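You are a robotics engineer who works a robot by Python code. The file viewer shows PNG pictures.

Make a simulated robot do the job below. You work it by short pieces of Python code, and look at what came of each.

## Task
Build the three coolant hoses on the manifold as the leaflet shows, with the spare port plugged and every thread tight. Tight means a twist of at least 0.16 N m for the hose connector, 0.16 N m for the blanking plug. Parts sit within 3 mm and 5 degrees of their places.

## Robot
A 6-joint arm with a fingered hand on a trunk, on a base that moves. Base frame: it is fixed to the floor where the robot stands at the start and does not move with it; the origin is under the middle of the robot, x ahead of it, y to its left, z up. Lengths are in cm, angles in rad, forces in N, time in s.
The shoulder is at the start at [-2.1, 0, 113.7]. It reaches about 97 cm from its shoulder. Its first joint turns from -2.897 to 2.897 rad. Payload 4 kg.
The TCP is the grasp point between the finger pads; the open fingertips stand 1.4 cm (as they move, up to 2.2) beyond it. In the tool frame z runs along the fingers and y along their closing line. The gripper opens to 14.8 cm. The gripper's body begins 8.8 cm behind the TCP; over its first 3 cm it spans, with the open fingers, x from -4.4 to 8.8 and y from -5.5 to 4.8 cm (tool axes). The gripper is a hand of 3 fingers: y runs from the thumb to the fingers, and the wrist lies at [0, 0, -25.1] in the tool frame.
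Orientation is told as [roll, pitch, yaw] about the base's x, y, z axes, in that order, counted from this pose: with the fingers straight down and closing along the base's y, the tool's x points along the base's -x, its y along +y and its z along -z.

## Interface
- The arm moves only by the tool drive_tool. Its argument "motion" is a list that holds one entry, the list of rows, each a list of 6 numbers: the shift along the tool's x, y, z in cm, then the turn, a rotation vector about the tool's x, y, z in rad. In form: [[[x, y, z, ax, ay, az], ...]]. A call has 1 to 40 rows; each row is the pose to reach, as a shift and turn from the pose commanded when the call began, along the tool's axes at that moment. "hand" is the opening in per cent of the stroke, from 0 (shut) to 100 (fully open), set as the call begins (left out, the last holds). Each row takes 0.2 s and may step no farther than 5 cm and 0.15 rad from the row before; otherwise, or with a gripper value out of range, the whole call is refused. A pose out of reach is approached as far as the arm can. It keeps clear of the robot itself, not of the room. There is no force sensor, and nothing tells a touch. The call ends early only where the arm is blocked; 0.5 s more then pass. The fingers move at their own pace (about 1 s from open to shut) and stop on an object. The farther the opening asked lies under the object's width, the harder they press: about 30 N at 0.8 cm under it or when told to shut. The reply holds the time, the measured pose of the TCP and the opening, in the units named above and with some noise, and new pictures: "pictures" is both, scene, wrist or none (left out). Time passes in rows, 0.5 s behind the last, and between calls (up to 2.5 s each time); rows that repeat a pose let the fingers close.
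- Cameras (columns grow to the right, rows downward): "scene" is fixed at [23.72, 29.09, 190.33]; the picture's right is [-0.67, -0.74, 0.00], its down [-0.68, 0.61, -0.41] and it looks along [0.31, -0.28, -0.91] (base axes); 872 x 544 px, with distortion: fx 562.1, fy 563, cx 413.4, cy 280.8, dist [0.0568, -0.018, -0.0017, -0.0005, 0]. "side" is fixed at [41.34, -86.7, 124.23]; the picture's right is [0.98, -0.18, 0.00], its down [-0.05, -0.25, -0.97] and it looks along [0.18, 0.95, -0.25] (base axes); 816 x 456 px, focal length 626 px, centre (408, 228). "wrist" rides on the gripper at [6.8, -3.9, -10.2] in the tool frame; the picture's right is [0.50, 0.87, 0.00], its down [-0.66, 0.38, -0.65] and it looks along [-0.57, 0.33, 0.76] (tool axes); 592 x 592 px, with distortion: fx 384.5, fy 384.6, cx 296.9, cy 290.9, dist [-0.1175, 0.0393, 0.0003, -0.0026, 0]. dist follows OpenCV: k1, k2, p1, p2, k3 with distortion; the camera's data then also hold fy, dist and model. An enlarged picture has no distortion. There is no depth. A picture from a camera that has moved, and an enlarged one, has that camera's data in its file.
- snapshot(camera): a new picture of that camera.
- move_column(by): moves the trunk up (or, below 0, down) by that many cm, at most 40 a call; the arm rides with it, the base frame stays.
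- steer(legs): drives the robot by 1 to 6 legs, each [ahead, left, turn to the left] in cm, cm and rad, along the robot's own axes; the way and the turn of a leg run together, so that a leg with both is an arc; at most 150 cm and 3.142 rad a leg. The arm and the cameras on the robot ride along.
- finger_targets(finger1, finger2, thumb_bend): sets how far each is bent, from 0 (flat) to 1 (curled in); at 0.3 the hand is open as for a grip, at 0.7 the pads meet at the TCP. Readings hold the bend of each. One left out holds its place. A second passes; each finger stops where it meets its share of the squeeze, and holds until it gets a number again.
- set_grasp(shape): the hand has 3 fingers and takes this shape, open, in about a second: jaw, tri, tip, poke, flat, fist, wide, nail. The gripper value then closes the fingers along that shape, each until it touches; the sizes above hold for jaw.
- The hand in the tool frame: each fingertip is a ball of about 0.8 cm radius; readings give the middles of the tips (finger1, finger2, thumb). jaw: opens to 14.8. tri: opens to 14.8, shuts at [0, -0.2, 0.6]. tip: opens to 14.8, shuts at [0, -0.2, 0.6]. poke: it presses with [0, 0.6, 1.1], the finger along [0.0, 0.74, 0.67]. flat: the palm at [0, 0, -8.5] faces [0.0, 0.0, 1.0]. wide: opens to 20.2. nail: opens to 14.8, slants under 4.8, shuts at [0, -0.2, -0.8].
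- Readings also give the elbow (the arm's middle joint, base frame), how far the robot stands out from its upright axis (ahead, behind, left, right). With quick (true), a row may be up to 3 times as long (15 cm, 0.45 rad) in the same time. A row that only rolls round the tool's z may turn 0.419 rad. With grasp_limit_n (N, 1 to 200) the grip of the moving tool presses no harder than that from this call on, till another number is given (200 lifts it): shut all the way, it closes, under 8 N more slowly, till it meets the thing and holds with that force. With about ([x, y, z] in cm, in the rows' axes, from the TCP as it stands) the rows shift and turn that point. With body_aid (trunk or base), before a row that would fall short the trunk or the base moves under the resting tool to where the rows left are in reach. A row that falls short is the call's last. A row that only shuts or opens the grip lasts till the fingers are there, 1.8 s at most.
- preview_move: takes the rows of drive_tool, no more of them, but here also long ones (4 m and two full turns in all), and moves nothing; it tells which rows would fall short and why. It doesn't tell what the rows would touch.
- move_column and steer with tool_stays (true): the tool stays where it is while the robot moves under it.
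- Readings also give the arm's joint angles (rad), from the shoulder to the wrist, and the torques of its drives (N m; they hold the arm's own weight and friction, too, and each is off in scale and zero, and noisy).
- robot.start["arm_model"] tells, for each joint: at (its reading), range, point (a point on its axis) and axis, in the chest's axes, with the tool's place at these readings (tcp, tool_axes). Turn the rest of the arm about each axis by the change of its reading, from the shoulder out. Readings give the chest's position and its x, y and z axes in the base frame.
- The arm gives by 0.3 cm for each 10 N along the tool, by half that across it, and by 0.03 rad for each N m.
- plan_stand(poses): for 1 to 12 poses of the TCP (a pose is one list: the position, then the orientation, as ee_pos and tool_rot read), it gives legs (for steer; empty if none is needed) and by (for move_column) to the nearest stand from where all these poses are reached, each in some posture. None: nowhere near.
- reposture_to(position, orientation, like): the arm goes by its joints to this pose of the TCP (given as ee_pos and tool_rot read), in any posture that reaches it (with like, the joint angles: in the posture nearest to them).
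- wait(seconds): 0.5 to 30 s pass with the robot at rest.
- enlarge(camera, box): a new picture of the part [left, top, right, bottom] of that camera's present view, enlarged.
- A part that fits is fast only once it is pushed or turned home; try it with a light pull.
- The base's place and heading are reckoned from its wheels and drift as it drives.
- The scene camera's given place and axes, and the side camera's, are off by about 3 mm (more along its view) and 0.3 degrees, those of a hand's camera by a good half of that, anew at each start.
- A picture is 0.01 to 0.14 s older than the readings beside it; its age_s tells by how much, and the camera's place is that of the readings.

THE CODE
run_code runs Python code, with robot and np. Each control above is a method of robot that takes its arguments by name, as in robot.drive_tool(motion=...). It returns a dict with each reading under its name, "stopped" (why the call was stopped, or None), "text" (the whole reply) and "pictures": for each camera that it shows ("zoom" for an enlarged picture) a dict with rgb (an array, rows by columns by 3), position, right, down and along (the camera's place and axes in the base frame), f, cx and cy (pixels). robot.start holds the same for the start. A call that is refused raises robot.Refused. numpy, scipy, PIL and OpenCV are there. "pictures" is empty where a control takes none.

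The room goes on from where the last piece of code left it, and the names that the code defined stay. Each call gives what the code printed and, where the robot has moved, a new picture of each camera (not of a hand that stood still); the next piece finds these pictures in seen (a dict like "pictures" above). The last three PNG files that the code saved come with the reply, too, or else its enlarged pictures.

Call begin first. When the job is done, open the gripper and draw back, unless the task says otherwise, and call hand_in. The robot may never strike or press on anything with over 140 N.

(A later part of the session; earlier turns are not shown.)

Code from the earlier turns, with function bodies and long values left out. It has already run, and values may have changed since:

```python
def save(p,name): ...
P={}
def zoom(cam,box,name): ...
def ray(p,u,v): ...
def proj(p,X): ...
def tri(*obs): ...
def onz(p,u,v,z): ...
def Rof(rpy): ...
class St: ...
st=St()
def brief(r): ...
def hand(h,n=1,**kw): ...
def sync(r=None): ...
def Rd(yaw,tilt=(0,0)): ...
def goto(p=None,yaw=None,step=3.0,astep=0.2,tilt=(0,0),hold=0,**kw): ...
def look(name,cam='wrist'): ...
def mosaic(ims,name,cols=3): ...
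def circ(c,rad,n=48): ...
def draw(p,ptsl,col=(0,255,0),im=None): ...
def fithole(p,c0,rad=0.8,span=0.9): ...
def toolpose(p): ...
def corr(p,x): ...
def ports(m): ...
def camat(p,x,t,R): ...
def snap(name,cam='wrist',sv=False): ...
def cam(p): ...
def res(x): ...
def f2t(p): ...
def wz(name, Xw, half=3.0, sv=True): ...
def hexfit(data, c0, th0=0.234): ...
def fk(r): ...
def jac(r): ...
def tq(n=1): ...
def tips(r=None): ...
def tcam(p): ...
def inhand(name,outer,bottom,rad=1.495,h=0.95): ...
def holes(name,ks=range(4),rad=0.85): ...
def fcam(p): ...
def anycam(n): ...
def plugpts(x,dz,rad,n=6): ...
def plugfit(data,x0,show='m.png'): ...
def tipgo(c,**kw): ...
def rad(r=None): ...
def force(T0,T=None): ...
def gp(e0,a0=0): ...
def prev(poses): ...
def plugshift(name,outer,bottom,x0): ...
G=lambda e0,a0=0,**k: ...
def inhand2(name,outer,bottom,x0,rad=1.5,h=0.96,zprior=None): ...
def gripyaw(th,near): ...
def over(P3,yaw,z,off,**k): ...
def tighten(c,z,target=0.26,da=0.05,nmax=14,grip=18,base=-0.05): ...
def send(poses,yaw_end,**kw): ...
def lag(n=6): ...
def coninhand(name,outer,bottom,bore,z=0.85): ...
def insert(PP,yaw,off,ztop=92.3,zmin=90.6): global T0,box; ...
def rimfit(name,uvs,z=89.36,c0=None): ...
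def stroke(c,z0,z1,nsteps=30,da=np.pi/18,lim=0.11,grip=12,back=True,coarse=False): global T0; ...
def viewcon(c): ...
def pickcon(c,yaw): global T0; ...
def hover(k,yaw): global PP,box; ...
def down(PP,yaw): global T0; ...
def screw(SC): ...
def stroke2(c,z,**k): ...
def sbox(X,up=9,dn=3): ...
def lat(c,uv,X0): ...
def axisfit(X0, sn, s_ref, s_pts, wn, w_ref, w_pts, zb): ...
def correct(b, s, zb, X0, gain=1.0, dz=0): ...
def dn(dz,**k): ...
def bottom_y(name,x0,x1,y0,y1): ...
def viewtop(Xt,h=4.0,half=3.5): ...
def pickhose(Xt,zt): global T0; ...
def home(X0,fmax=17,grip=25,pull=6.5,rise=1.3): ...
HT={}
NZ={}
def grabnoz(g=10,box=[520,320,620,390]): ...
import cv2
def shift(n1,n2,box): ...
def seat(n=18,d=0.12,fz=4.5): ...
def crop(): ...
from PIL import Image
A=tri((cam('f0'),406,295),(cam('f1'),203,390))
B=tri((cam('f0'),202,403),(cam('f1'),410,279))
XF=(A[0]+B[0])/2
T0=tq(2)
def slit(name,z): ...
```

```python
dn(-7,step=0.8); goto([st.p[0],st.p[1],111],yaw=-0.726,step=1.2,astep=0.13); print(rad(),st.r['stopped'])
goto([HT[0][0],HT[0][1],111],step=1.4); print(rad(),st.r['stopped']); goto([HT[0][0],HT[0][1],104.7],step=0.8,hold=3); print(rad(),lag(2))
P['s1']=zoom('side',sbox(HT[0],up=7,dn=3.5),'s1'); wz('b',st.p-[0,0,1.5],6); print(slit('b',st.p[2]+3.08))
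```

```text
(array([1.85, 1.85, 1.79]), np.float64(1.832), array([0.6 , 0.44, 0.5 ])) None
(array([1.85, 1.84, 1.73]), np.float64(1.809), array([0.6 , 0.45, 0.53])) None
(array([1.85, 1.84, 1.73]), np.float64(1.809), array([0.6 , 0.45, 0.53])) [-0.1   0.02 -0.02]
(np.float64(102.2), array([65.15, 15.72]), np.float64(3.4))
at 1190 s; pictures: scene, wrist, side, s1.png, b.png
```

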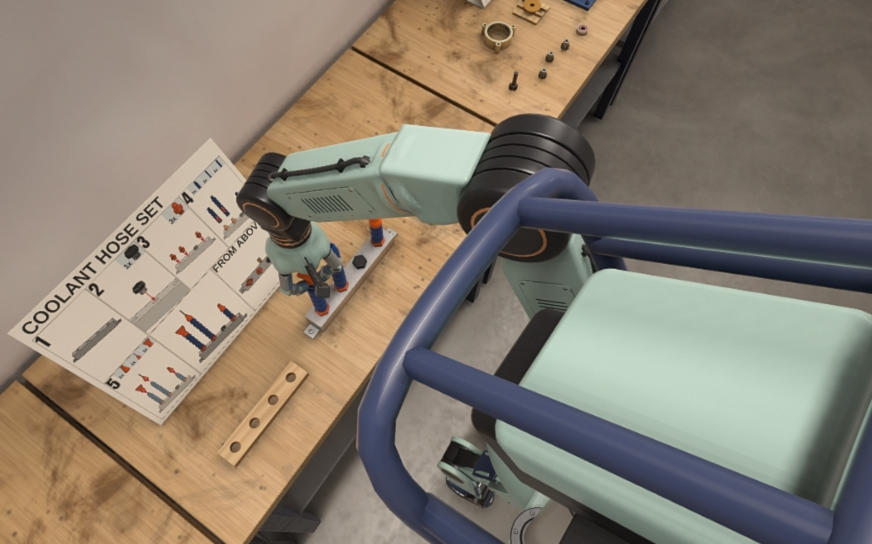

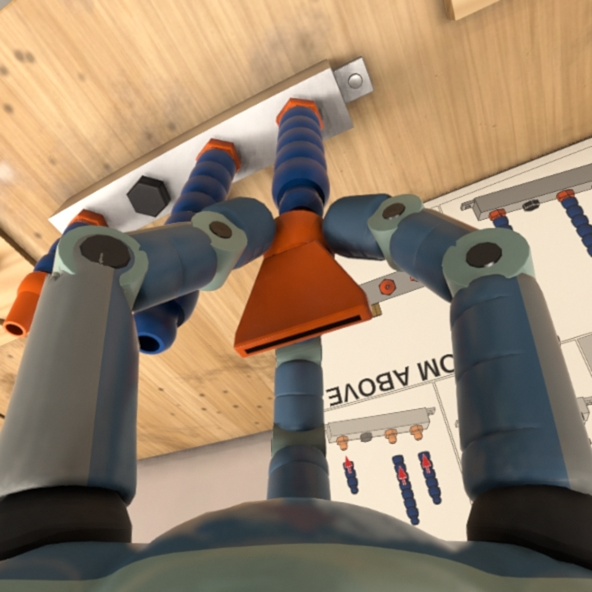

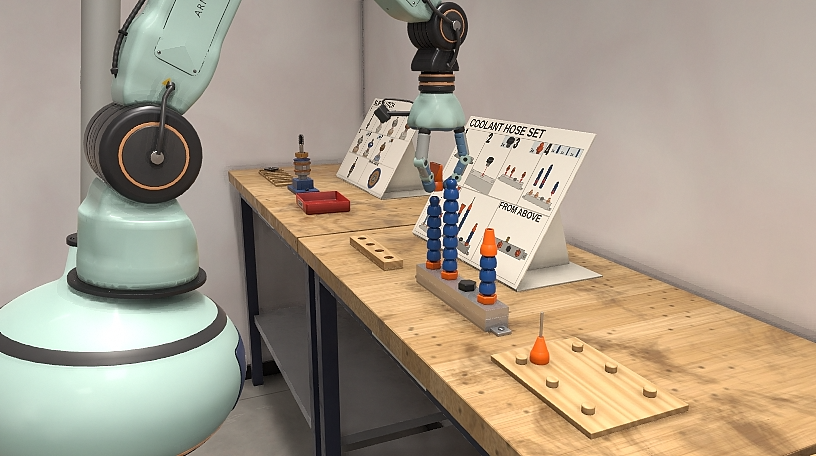

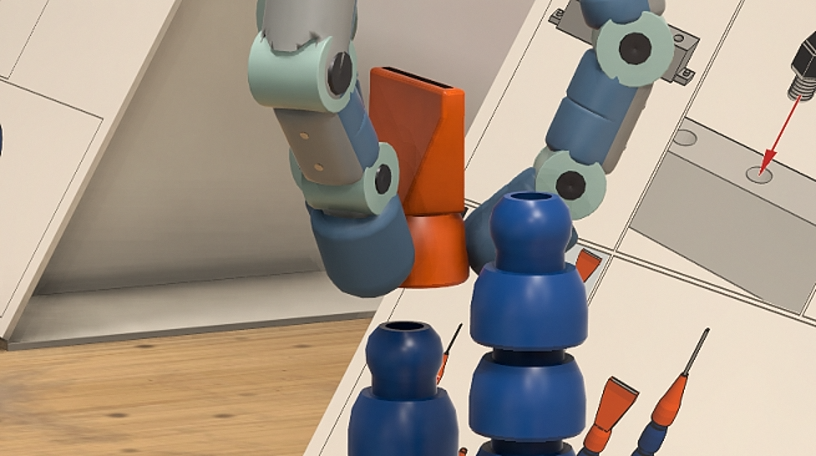

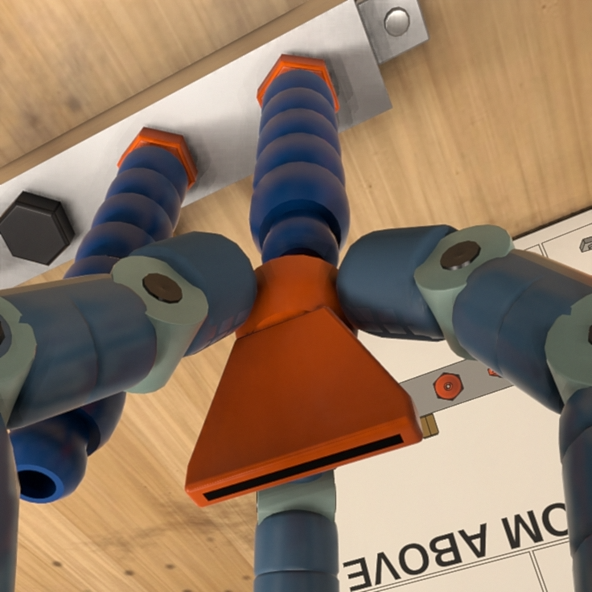

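```python
c=cam('b'); e1=onz(c,0,184,89.35); e2=onz(c,354,1,89.35); print('edge',np.degrees(np.arctan2(*(e2-e1)[[1,0]])))
b,s=axisfit(HT[0],'s1',(404,352),[(413.5,270)],'b',(299.5,255),[(298,305)],103.3)
r=correct(b,s*0,103.3,HT[0],dz=-0.4); goto(yaw=st.yaw+0.02,hold=1); print(st.p,st.tilt,lag(2))
P['s1']=zoom('side',sbox(HT[0],up=7,dn=3.5),'s1'); wz('b',st.p-[0,0,1.5],6); print(slit('b',st.p[2]+3.08))
```

```text
edge 103.14007983914956
 ref 0.2 101.46 pts [[0.01, 103.36]]
 ref 0.14 101.17 pts [[0.08, 103.28]]
offset [ 0.178 -0.095] slope [-0.  0.]
[ 64.82158468  15.79482345 104.3       ] [0. 0.] [-0.12  0.08 -0.07]
(np.float64(103.4), array([64.95, 15.82]), np.float64(3.42))
at 1192 s; pictures: scene, wrist, side, s1.png, b.png
```

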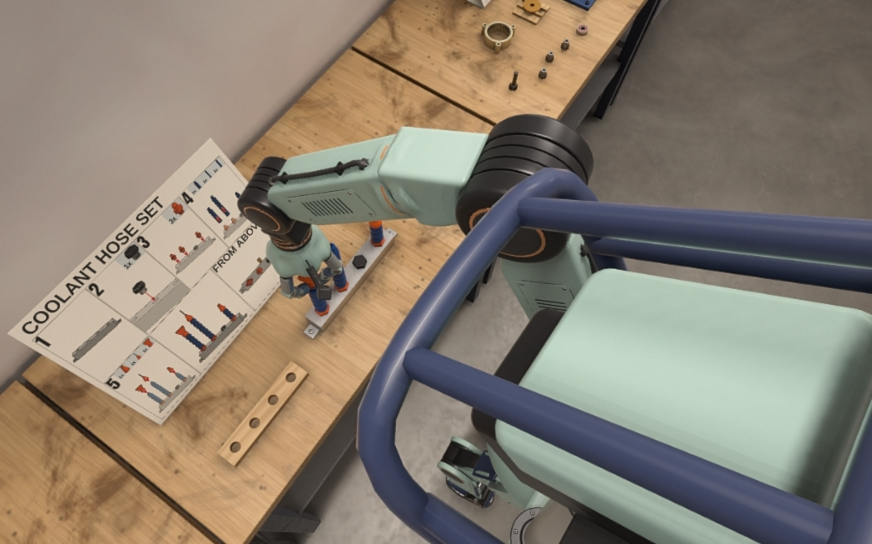

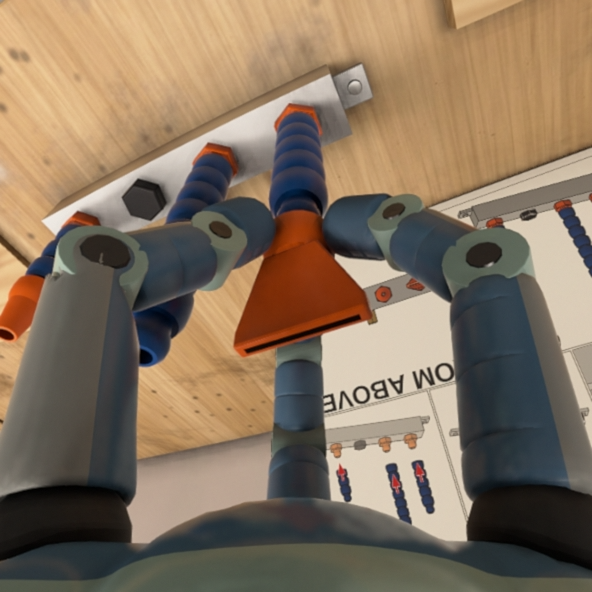

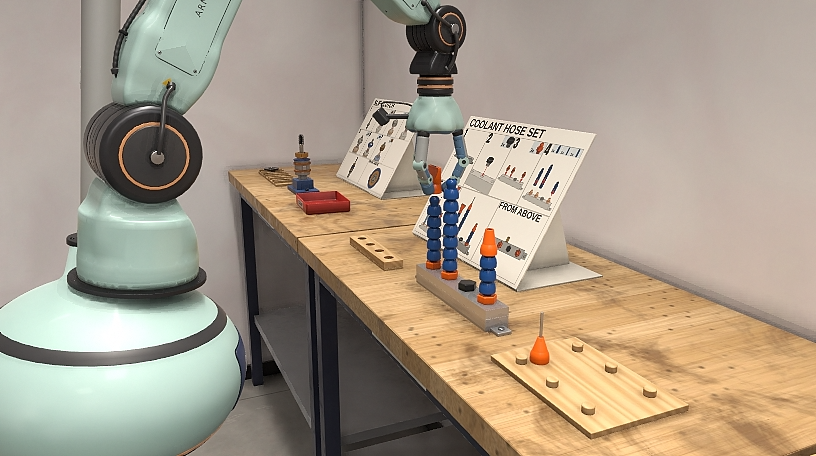

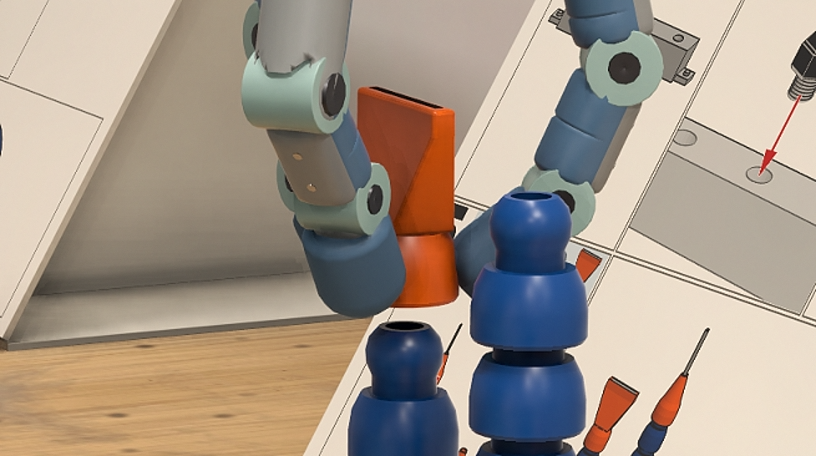

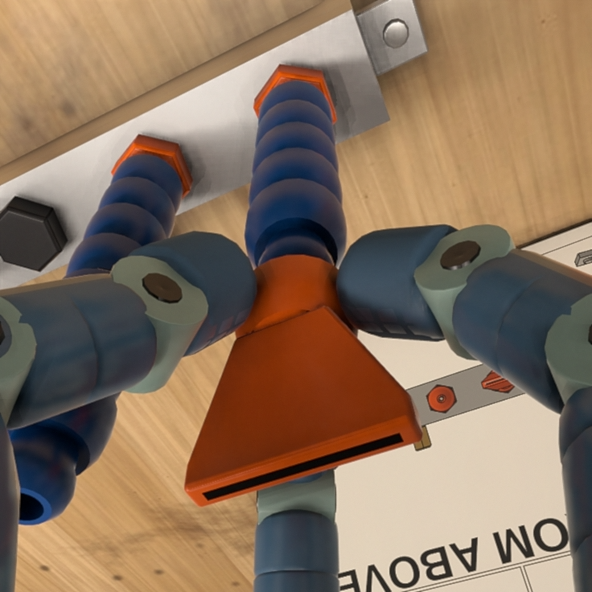

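```python
def sl():
    wz('c',st.p-[0,0,1.5],6,sv=False); return slit('c',st.p[2]+3.08+max(0,lag(1)[2]))
goto(st.p+[0,-0.02,-0.35],hold=1); T0=tq(2)
for i in range(12):
    dn(0.12); F=force(T0); print(round(st.p[2],2),F.round(1),st.r['opening'],sl())
    if F[2]>3.5 or np.hypot(F[0],F[1])>4: break
hand(0,grasp_limit_n=22,n=4); print(force(T0).round(1),sl(),rad())
P['s1']=zoom('side',sbox(HT[0],up=7,dn=3.5),'s1'); save(P['c'],'c.png')
```

```text
103.83 [ 0.  -0.2 -0.2] 2.34 (np.float64(103.4), array([64.95, 15.8 ]), np.float64(3.41))
103.71 [-0.  -0.1  0.6] 2.34 (np.float64(103.4), array([64.88, 15.81]), np.float64(3.37))
103.59 [-0.  -0.1 -0.2] 2.34 (np.float64(103.4), array([64.88, 15.8 ]), np.float64(3.39))
103.47 [ 0.2 -0.3  0. ] 2.33 (np.float64(103.7), array([64.9 , 15.78]), np.float64(3.41))
103.35 [-0.1 -0.   0.7] 2.33 (np.float64(103.8), array([64.89, 15.78]), np.float64(3.4))
103.23 [-0.1  0.   0.4] 2.33 (np.float64(103.7), array([64.88, 15.78]), np.float64(3.41))
103.11 [ 2.3 -0.1  0.7] 2.33 (np.float64(104.5), array([64.7 , 15.81]), np.float64(3.4))
102.99 [ 1.5 -0.   2.7] 2.32 (np.float64(103.2), array([64.78, 15.75]), np.float64(3.39))
102.87 [1.9 1.  3.6] 2.32 (np.float64(103.5), array([64.78, 15.8 ]), np.float64(3.37))
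[1.8 0.9 2.6] (np.float64(100.7), array([64.87, 15.73]), np.float64(3.37)) (array([1.7 , 1.74, 1.65]), np.float64(1.696), array([0.44, 0.49, 0.5 ]))
at 1199 s; pictures: scene, wrist, side, s1.png, c.png
```

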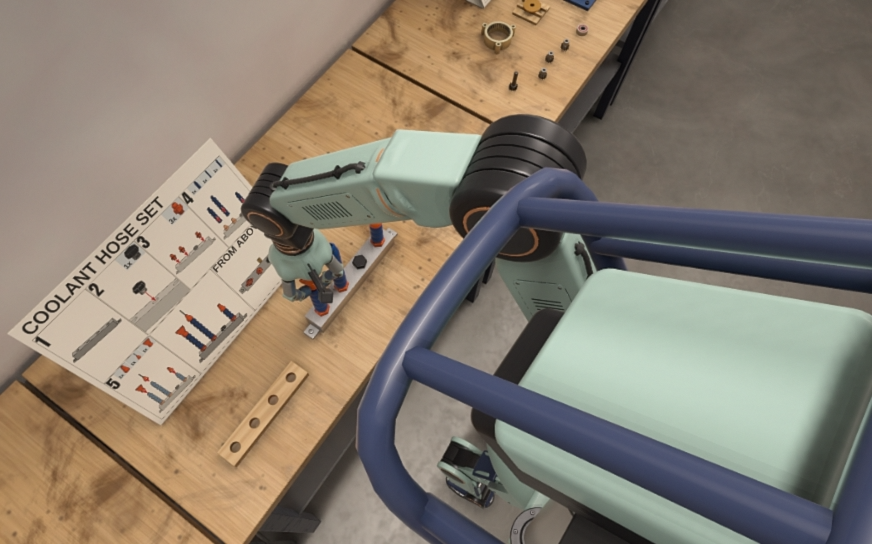

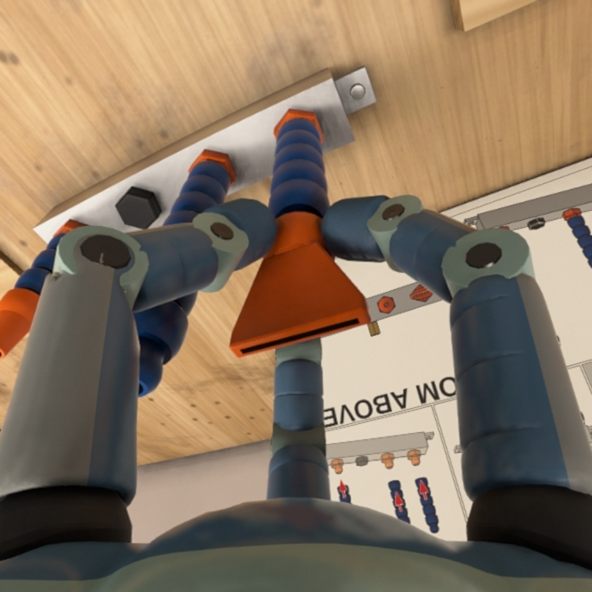

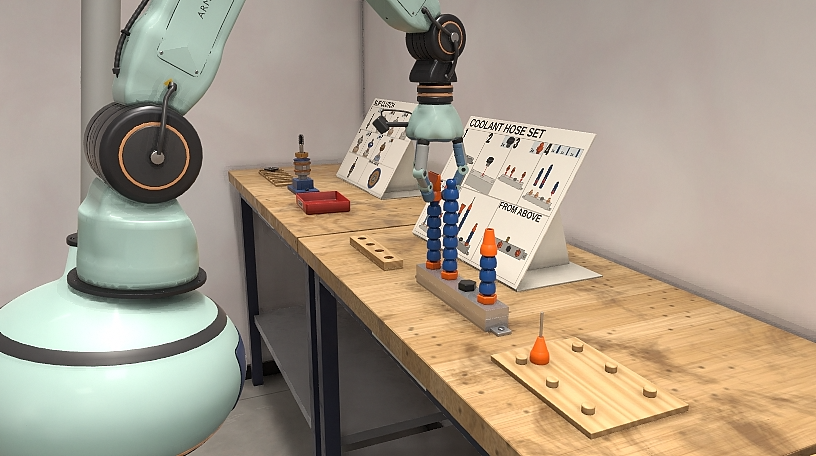

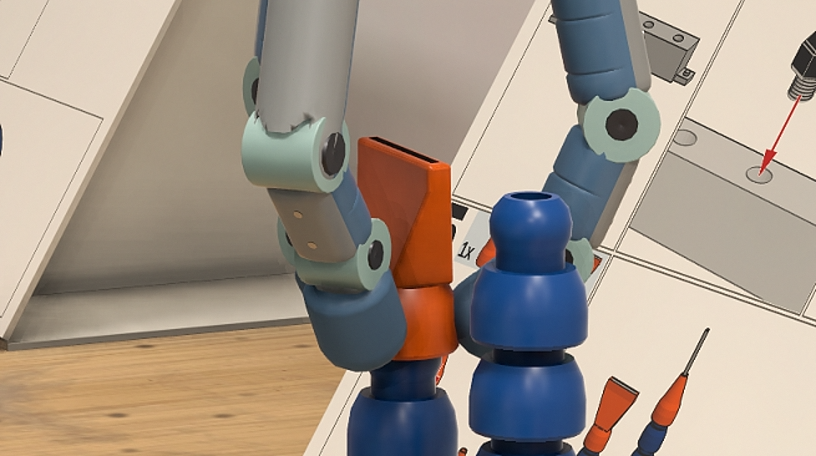

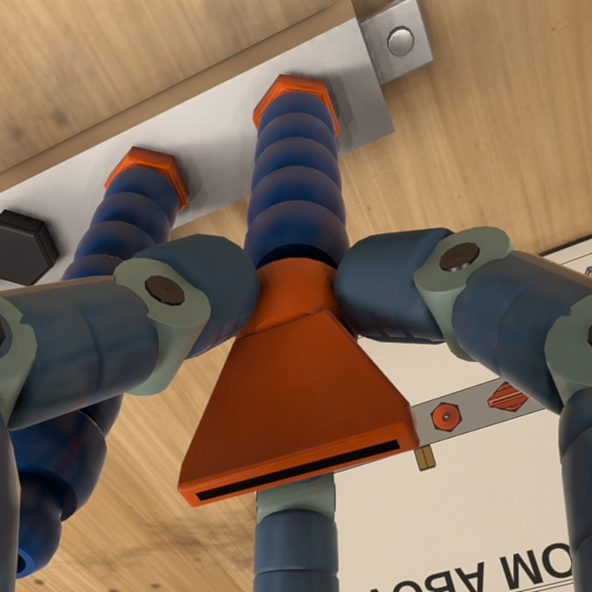

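```python
goto(st.p+[0.05,0.02,0],yaw=st.yaw+0.042,hold=2); print(force(T0).round(1),sl())
ims=[]
def cropx(X0): 
    p=zoom('side',sbox(X0,up=3,dn=2.5),'tmp'); return p['rgb'][:,250:570]
for i in range(15):
    dn(0.12); F=force(T0); a=sl(); l=lag(1); print(round(st.p[2],2),round(st.p[2]+l[2],2),F.round(1),a,round(st.yaw,3))
    if i in(5,10): ims.append(cropx(HT[0]))
    if F[2]>21 or np.hypot(F[0],F[1])>7: break
    if abs(a[0]-103.3)>1.2 and i<7: goto(yaw=st.yaw+np.radians(np.clip(103.3-a[0],-2,2))*0.8)
ims.append(cropx(HT[0])); Image.fromarray(np.hstack(ims)).save('cmp.png'); save(P['c'],'c.png')
```

```text
[0.5 0.5 1.1] (np.float64(100.7), array([64.95, 15.73]), np.float64(3.38))
102.75 102.98 [ 1.4 -0.5  4.1] (np.float64(101.3), array([64.86, 15.75]), np.float64(3.34)) -0.664
102.63 102.88 [ 2.2 -1.4  5.8] (np.float64(104.9), array([64.76, 15.76]), np.float64(3.37)) -0.636
102.51 102.86 [ 0.5 -0.5  6.7] (np.float64(104.5), array([64.65, 15.78]), np.float64(3.29)) -0.658
102.39 102.75 [ 0.3 -0.3  9. ] (np.float64(103.0), array([64.65, 15.77]), np.float64(3.29)) -0.675
102.27 102.75 [ 0.1 -0.1 10.4] (np.float64(101.8), array([64.56, 15.76]), np.float64(3.26)) -0.675
102.15 102.72 [ 0.1 -0.  11.7] (np.float64(102.7), array([64.55, 15.82]), np.float64(3.23)) -0.654
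102.03 102.59 [ 0.3  0.2 14. ] (np.float64(102.7), array([64.59, 15.8 ]), np.float64(3.25)) -0.654
101.91 102.59 [ 0.3  0.1 14. ] (np.float64(102.7), array([64.46, 15.82]), np.float64(3.2)) -0.654
101.79 102.23 [ 1.5 -0.6 12.6] (np.float64(102.6), array([64.67, 15.72]), np.float64(3.29)) -0.654
101.67 102.26 [ 0.9 -0.2 12. ] (np.float64(102.7), array([64.51, 15.76]), np.float64(3.22)) -0.654
101.55 102.04 [ 1.5 -1.  13.4] (np.float64(103.0), array([64.68, 15.75]), np.float64(3.29)) -0.654
101.43 102.03 [ 0.8 -0.6 13.9] (np.float64(103.1), array([64.56, 15.79]), np.float64(3.22)) -0.654
101.31 101.99 [ 1.3 -1.3 16.3] (np.float64(103.3), array([64.51, 15.8 ]), np.float64(3.21)) -0.654
101.19 102.14 [ 0.3 -0.3 20.9] (np.float64(103.3), array([64.24, 15.85]), np.float64(3.1)) -0.654
101.07 101.86 [ 1.3 -1.6 23.4] (np.float64(103.5), array([64.47, 15.83]), np.float64(3.21)) -0.654
at 1212 s; pictures: scene, wrist, side, tmp.png, cmp.png, c.png
```

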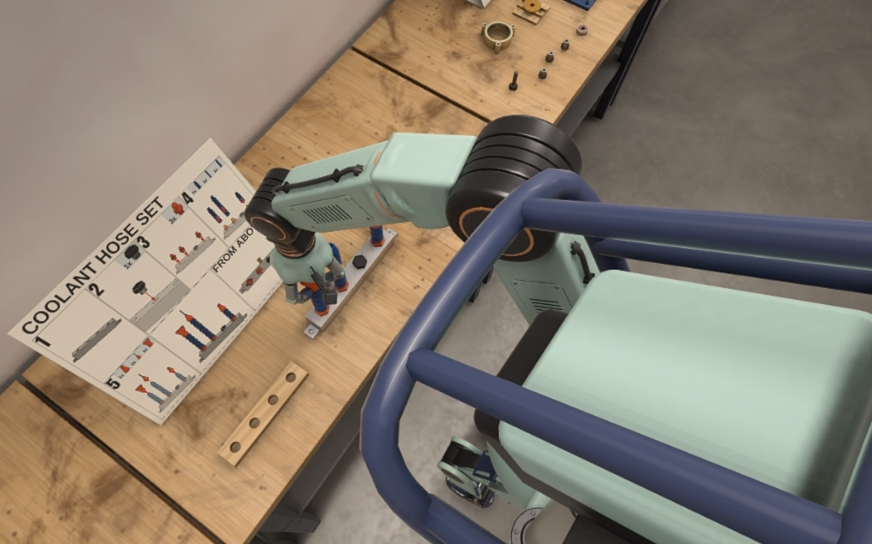

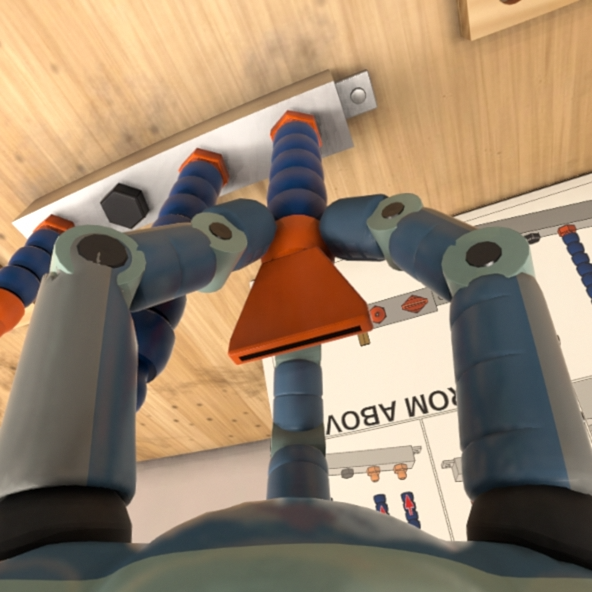

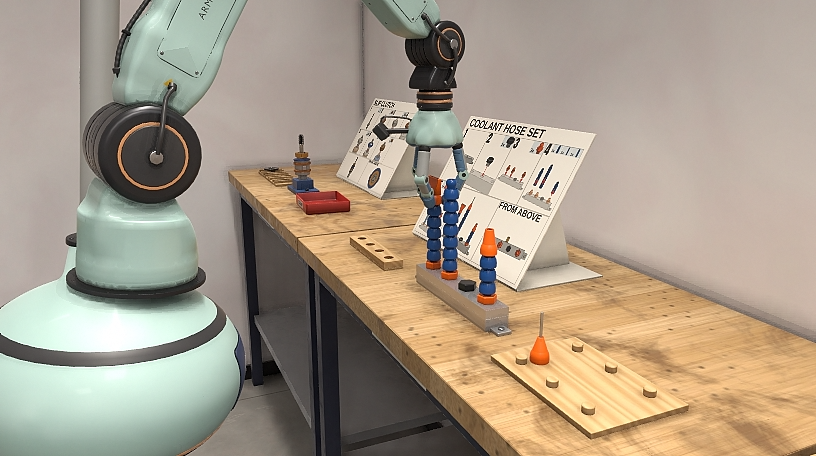

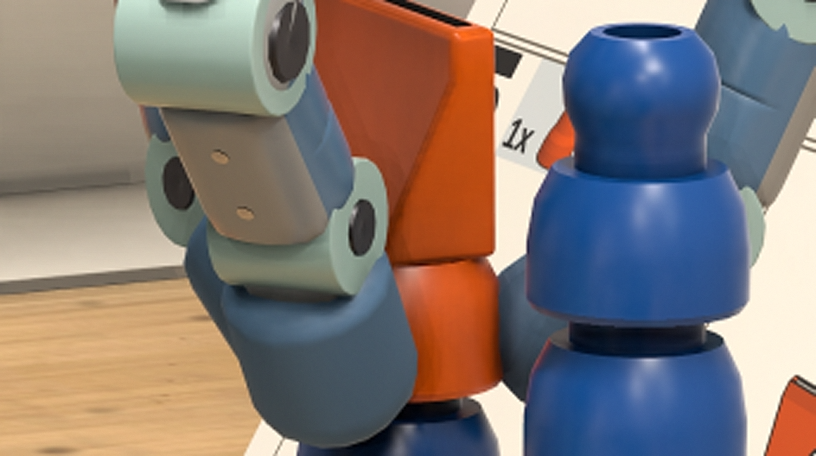

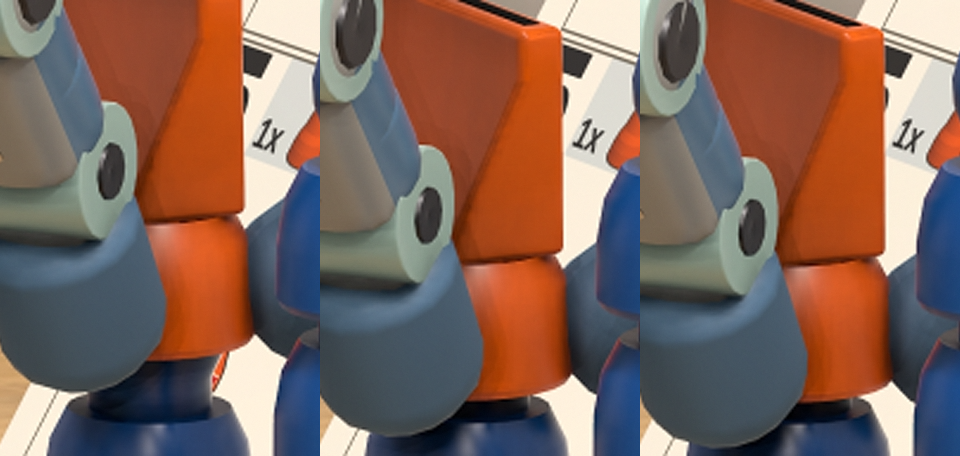

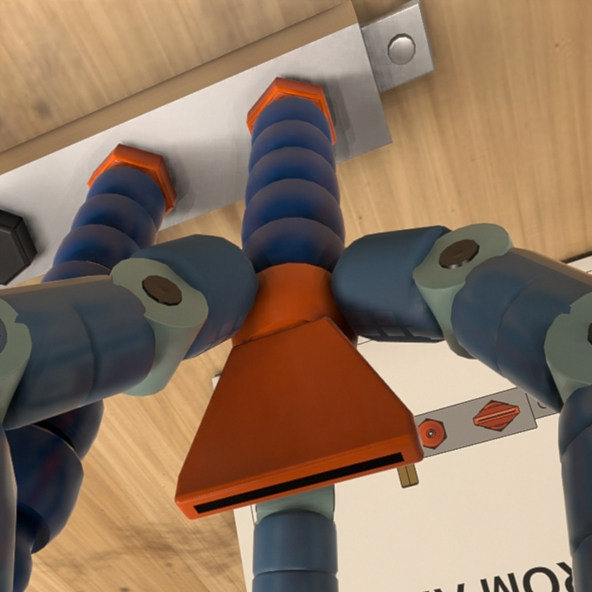

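```python
dn(-0.7,step=0.2); print(force(T0).round(1))
for i in range(9):
    dn(-0.12); F=force(T0); l=lag(1); print(round(st.p[2],2),F.round(1),st.r['opening'],l)
    if F[2]<-6: break
ims=[ims[-1],cropx(HT[0])]
dn(0.3,hold=1); print(force(T0).round(1))
hand(0,grasp_limit_n=5,n=2); hand(33,n=2); print(rad()); dn(-9,step=0.8,hold=2); ims.append(cropx(HT[0]))
Image.fromarray(np.hstack(ims)).save('cmp.png')
P['s6']=zoom('side',sbox(HT[0],up=6,dn=13),'s6'); wz('b',HT[0]+[0,0,0],7); print(slit('b',105.45))
```

```text
[ 1.1 -0.   6. ]
101.89 [0.3 0.1 5. ] 2.51 [-0.01  0.02  0.14]
102.01 [ 1.   0.2 -0.6] 2.5 [-0.01 -0.03  0.19]
102.13 [ 0.7  0.3 -3.4] 2.51 [-0.   -0.03  0.11]
102.25 [ 1.  -1.2 -4.4] 2.48 [-0.13  0.03  0.02]
102.37 [-0.  -0.8 -7.5] 2.47 [-0.11  0.03 -0.05]
[ 0.2 -0.3  0.4]
(array([3.23, 3.18, 3.19]), np.float64(3.2), array([0.61, 0.62, 0.61]))
(np.float64(103.7), array([65.03, 15.83]), np.float64(3.38))
at 1221 s; pictures: scene, wrist, side, cmp.png, s6.png, b.png
```

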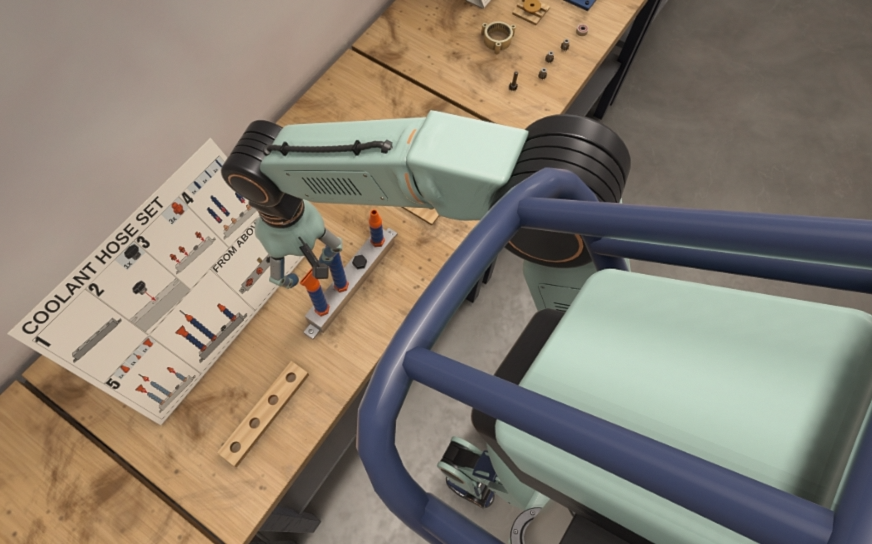

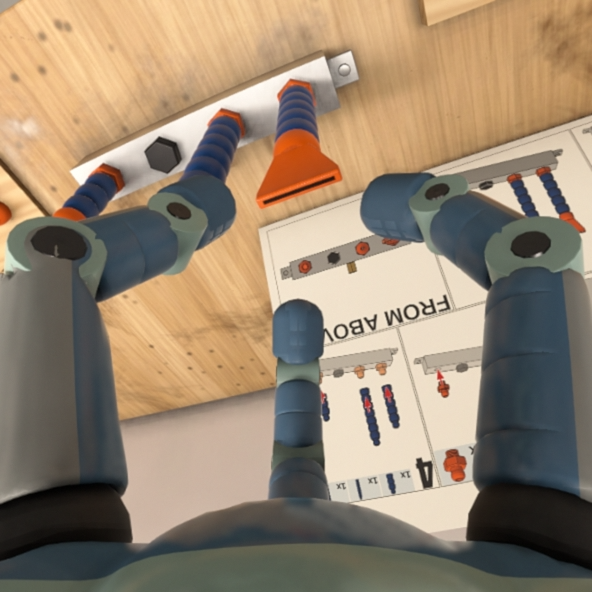

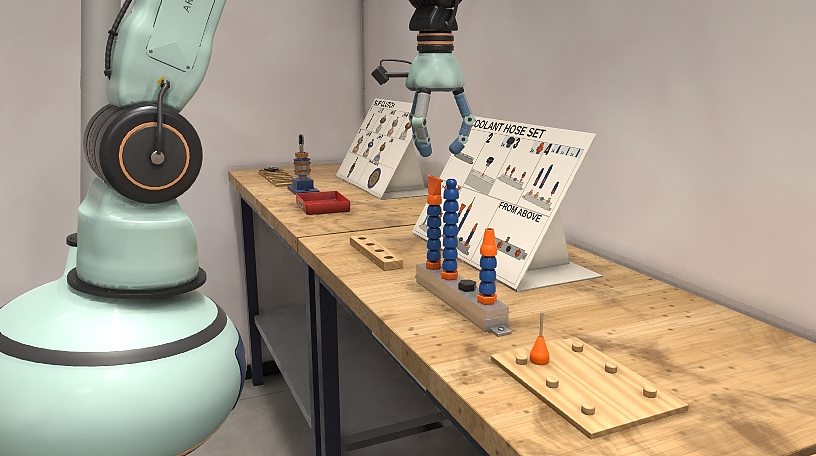

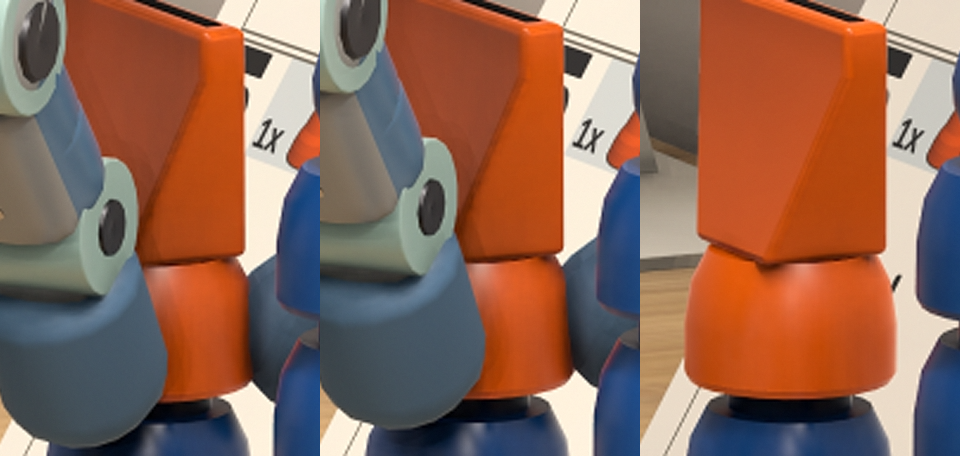

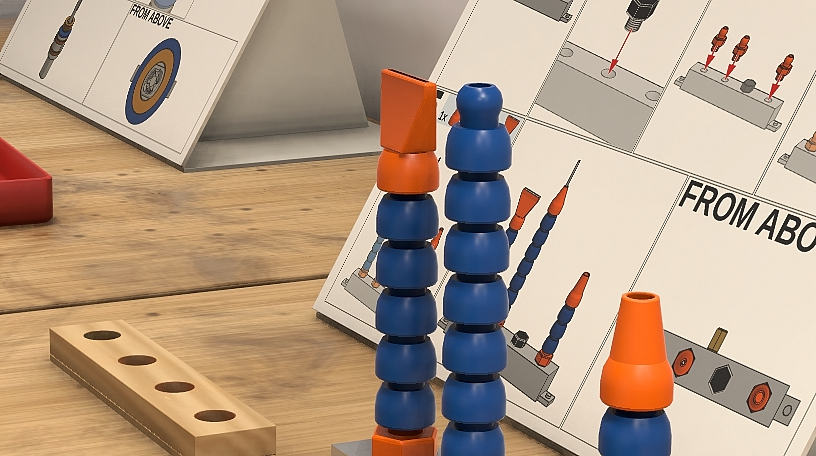

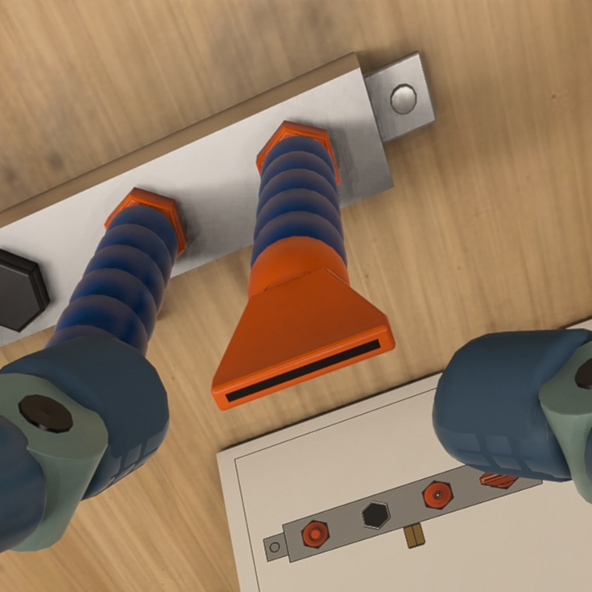

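```python
XN=NZ['needle']
hand(24); goto([XN[0],XN[1],st.p[2]],step=3); goto([XN[0],XN[1],98],yaw=-3.666,step=1.5,hold=2); print(rad()); wz('f0',XN,5); l0=lag(2)
goto(yaw=-0.524,astep=0.3,hold=2); wz('f1',XN,5); print(l0,lag(3),st.r['stopped'])
```

```text
(array([2.55, 2.56, 2.5 ]), np.float64(2.535), array([0.59, 0.63, 0.54]))
[-0.17 -0.04  0.06] [0.01 0.05 0.02] None
at 1233 s; pictures: scene, wrist, side, f0.png, f1.png
```

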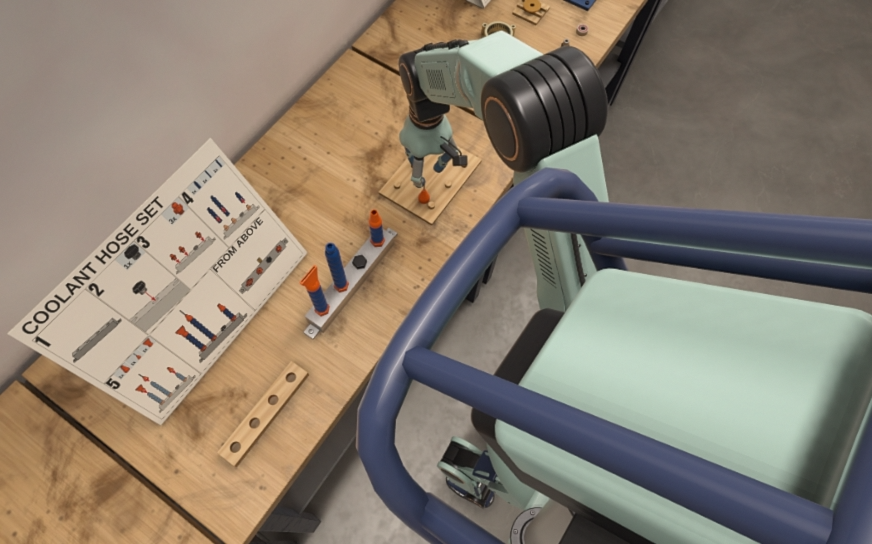

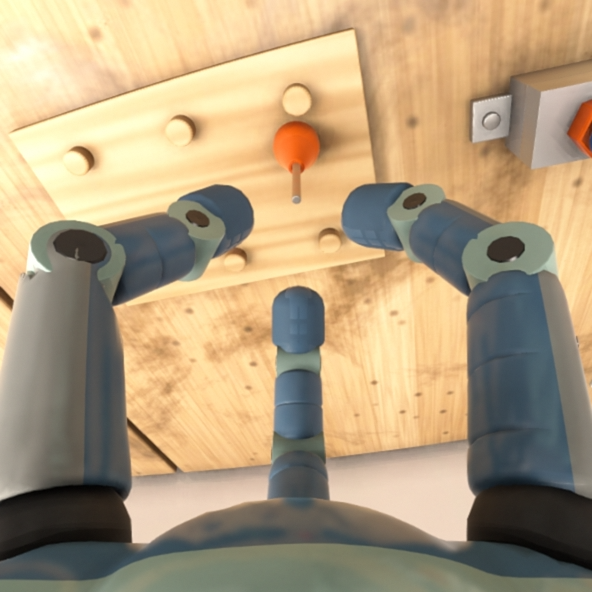

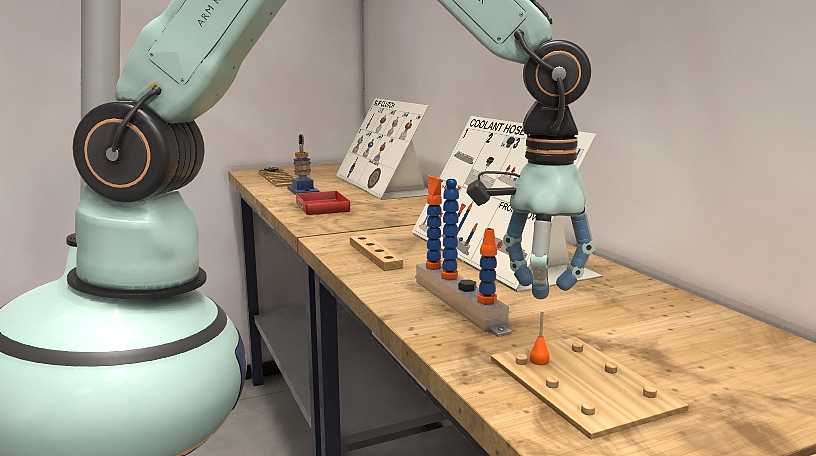

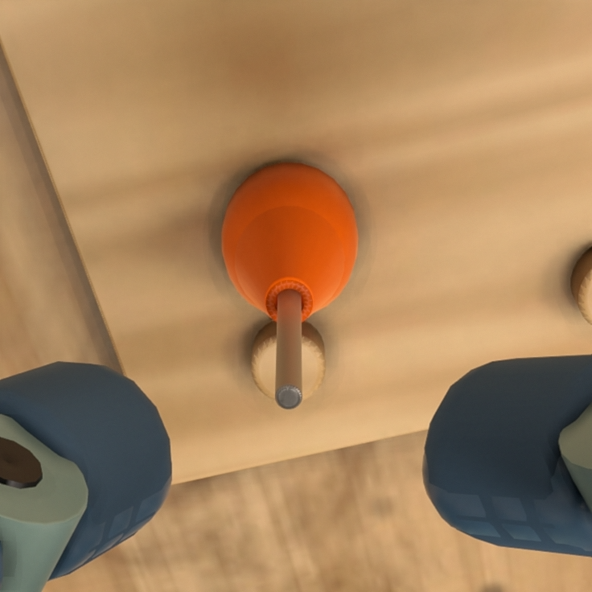

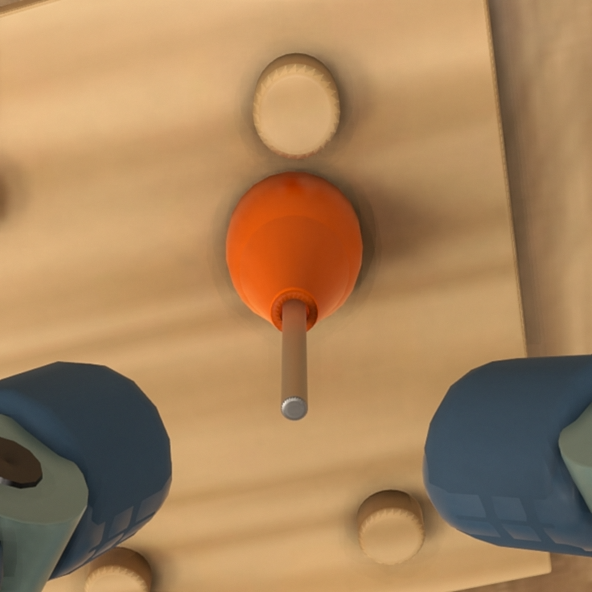

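```python
a=tri((cam('f0'),289,397),(cam('f1'),294,408)); print(a); XN=a[0]
goto([XN[0],XN[1],92.5],step=1.0); T0=tq(2)
goto([XN[0],XN[1],90.0],step=0.5); print(force(T0).round(1))
goto([XN[0],XN[1],88.7],step=0.4,hold=1); F=force(T0); print(F.round(1),rad()); T0=tq(2)
for i in range(9):
    dn(0.1); F=force(T0); print(round(st.p[2],2),F.round(1),lag(1))
    if F[2]>2.0 or np.hypot(F[0],F[1])>3: break
wz('nup',st.p+[0,0,1.5],6,sv=False)
if st.p[2]<88.35:
    dn(-0.12,hold=1)
    hand(0,grasp_limit_n=3); hand(0,n=4); print(st.r['opening'],rad(),force(T0).round(1))
    hand(0,grasp_limit_n=10,n=3); print(st.r['opening'],rad(),force(T0).round(1))
    dn(-0.5,step=0.15); wz('a',st.p+[0,0,1.5],6); print(st.r['opening'],rad(),force(T0).round(1))
    st.r=robot.wait(seconds=15); wz('b',st.p+[0,0,1.5],6); print(st.r['opening'],rad(),force(T0).round(1))
P['s2']=zoom('side',[490,300,590,380],'s2')
```

```text
(array([ 71.7 , -16.57,  93.4 ]), [0.06, 0.06])
[-0.1  0.2 -0.2]
[-0.2 -0.1  0.6] (array([2.55, 2.56, 2.5 ]), np.float64(2.535), array([0.59, 0.63, 0.54]))
88.6 [ 0.   0.2 -0.5] [ 0.01 -0.02  0.17]
88.5 [ 0.1 -0.1 -0.6] [-0.11 -0.08  0.02]
88.4 [-0.1  0.1 -0.2] [0.09 0.   0.12]
88.3 [-0.   0.2 -0.3] [0.13 0.02 0.1 ]
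88.2 [ 0.2 -0.  -0.5] [0.13 0.02 0.2 ]
88.1 [ 0.2  0.1 -0.3] [-0.04  0.07  0.33]
88.0 [-0.4  0.2  3.6] [-0.04  0.05  0.4 ]
2.27 (array([2.  , 1.83, 1.81]), np.float64(1.878), array([0.55, 0.6 , 0.58])) [ 0.3 -0.4  2.2]
2.21 (array([1.83, 1.71, 1.68]), np.float64(1.74), array([0.49, 0.55, 0.48])) [-0.1 -0.8  1.5]
2.21 (array([1.83, 1.71, 1.68]), np.float64(1.74), array([0.49, 0.55, 0.48])) [ 0.4  0.1 -0.7]
2.22 (array([1.83, 1.71, 1.68]), np.float64(1.74), array([0.49, 0.55, 0.48])) [ 0.2  0.2 -0.4]
at 1261 s; pictures: scene, wrist, side, a.png, b.png, s2.png
```

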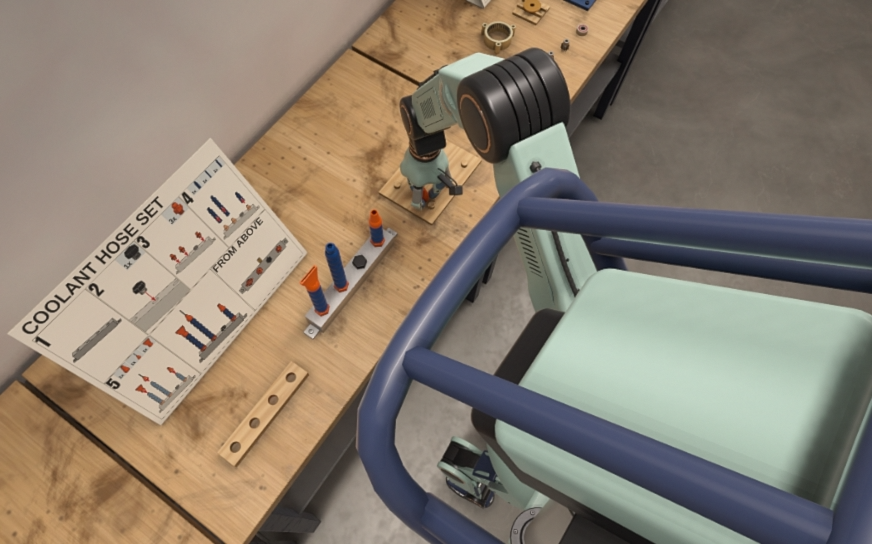

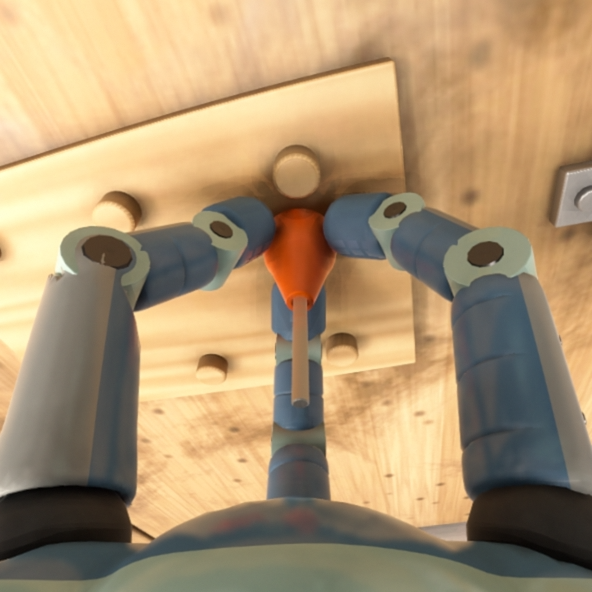

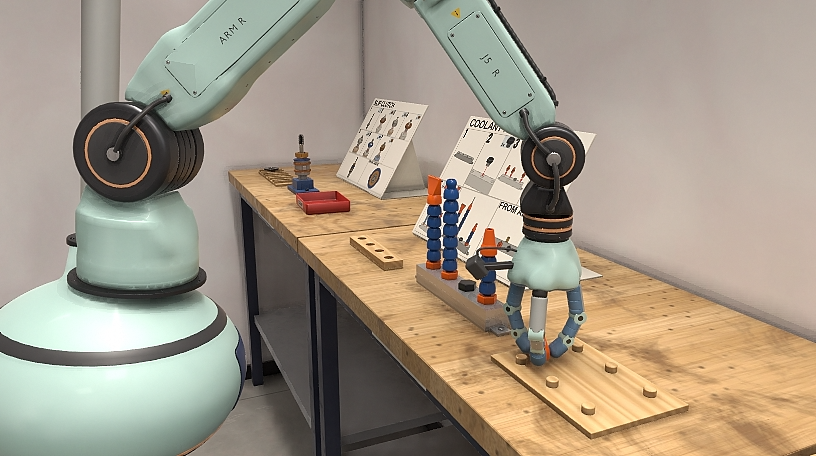

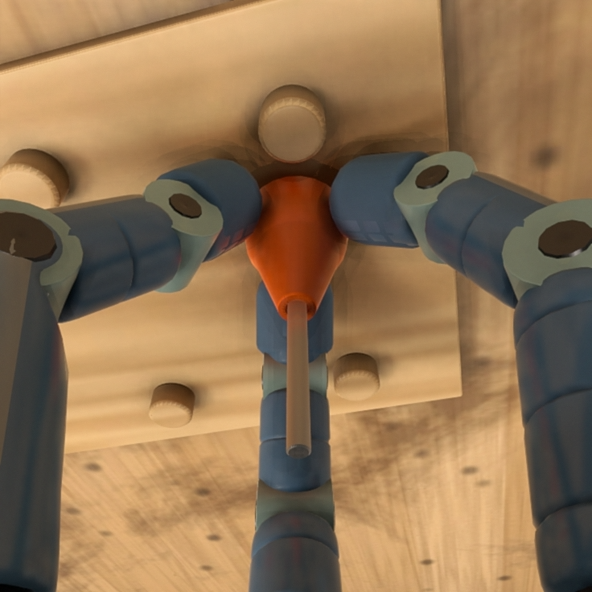

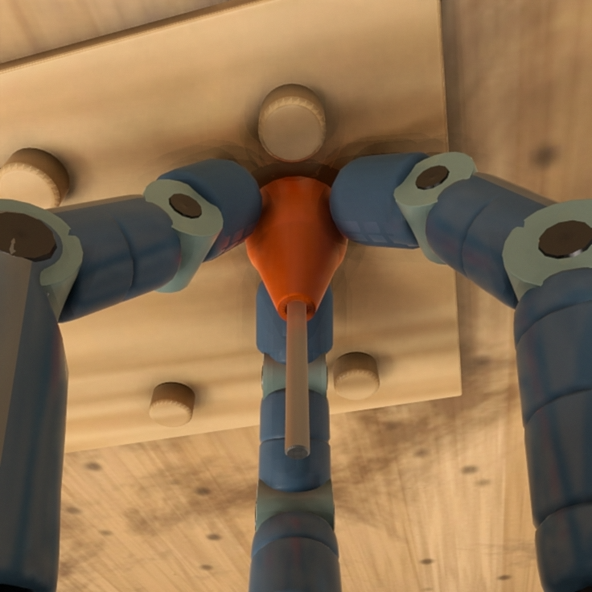

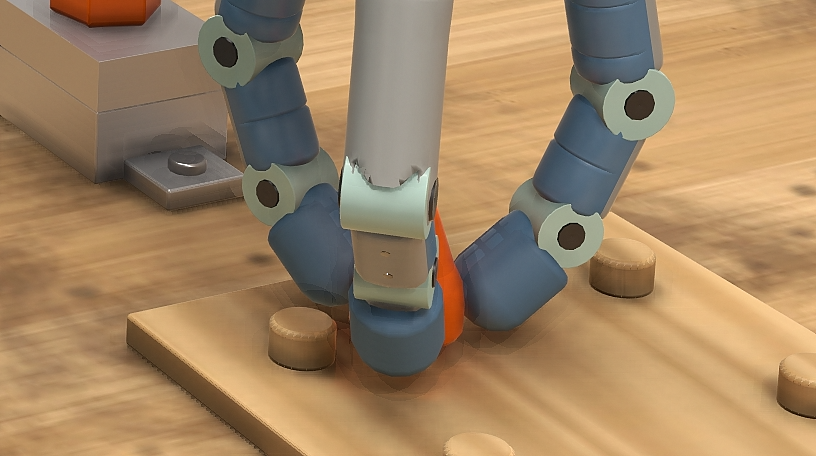

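```python
dn(-7,step=0.8); goto([st.p[0],st.p[1],111],step=1.3); print(rad(),st.r['stopped'])
goto([HT[1][0],HT[1][1],111],yaw=-1.5,step=1.3); print(rad(),st.r['stopped']); goto([HT[1][0],HT[1][1],108.6],step=0.6,hold=3); print(rad(),lag(2))
P['s1']=zoom('side',sbox(HT[1],up=9,dn=3.5),'s1'); wz('b',st.p-[0,0,0],6);
```

```text
(array([1.83, 1.74, 1.82]), np.float64(1.796), array([0.49, 0.52, 0.48])) None
(array([1.83, 1.74, 1.82]), np.float64(1.796), array([0.49, 0.52, 0.48])) None
(array([1.83, 1.74, 1.82]), np.float64(1.796), array([0.49, 0.52, 0.48])) [ 0.08 -0.02 -0.04]
at 1273 s; pictures: scene, wrist, side, s1.png, b.png
```

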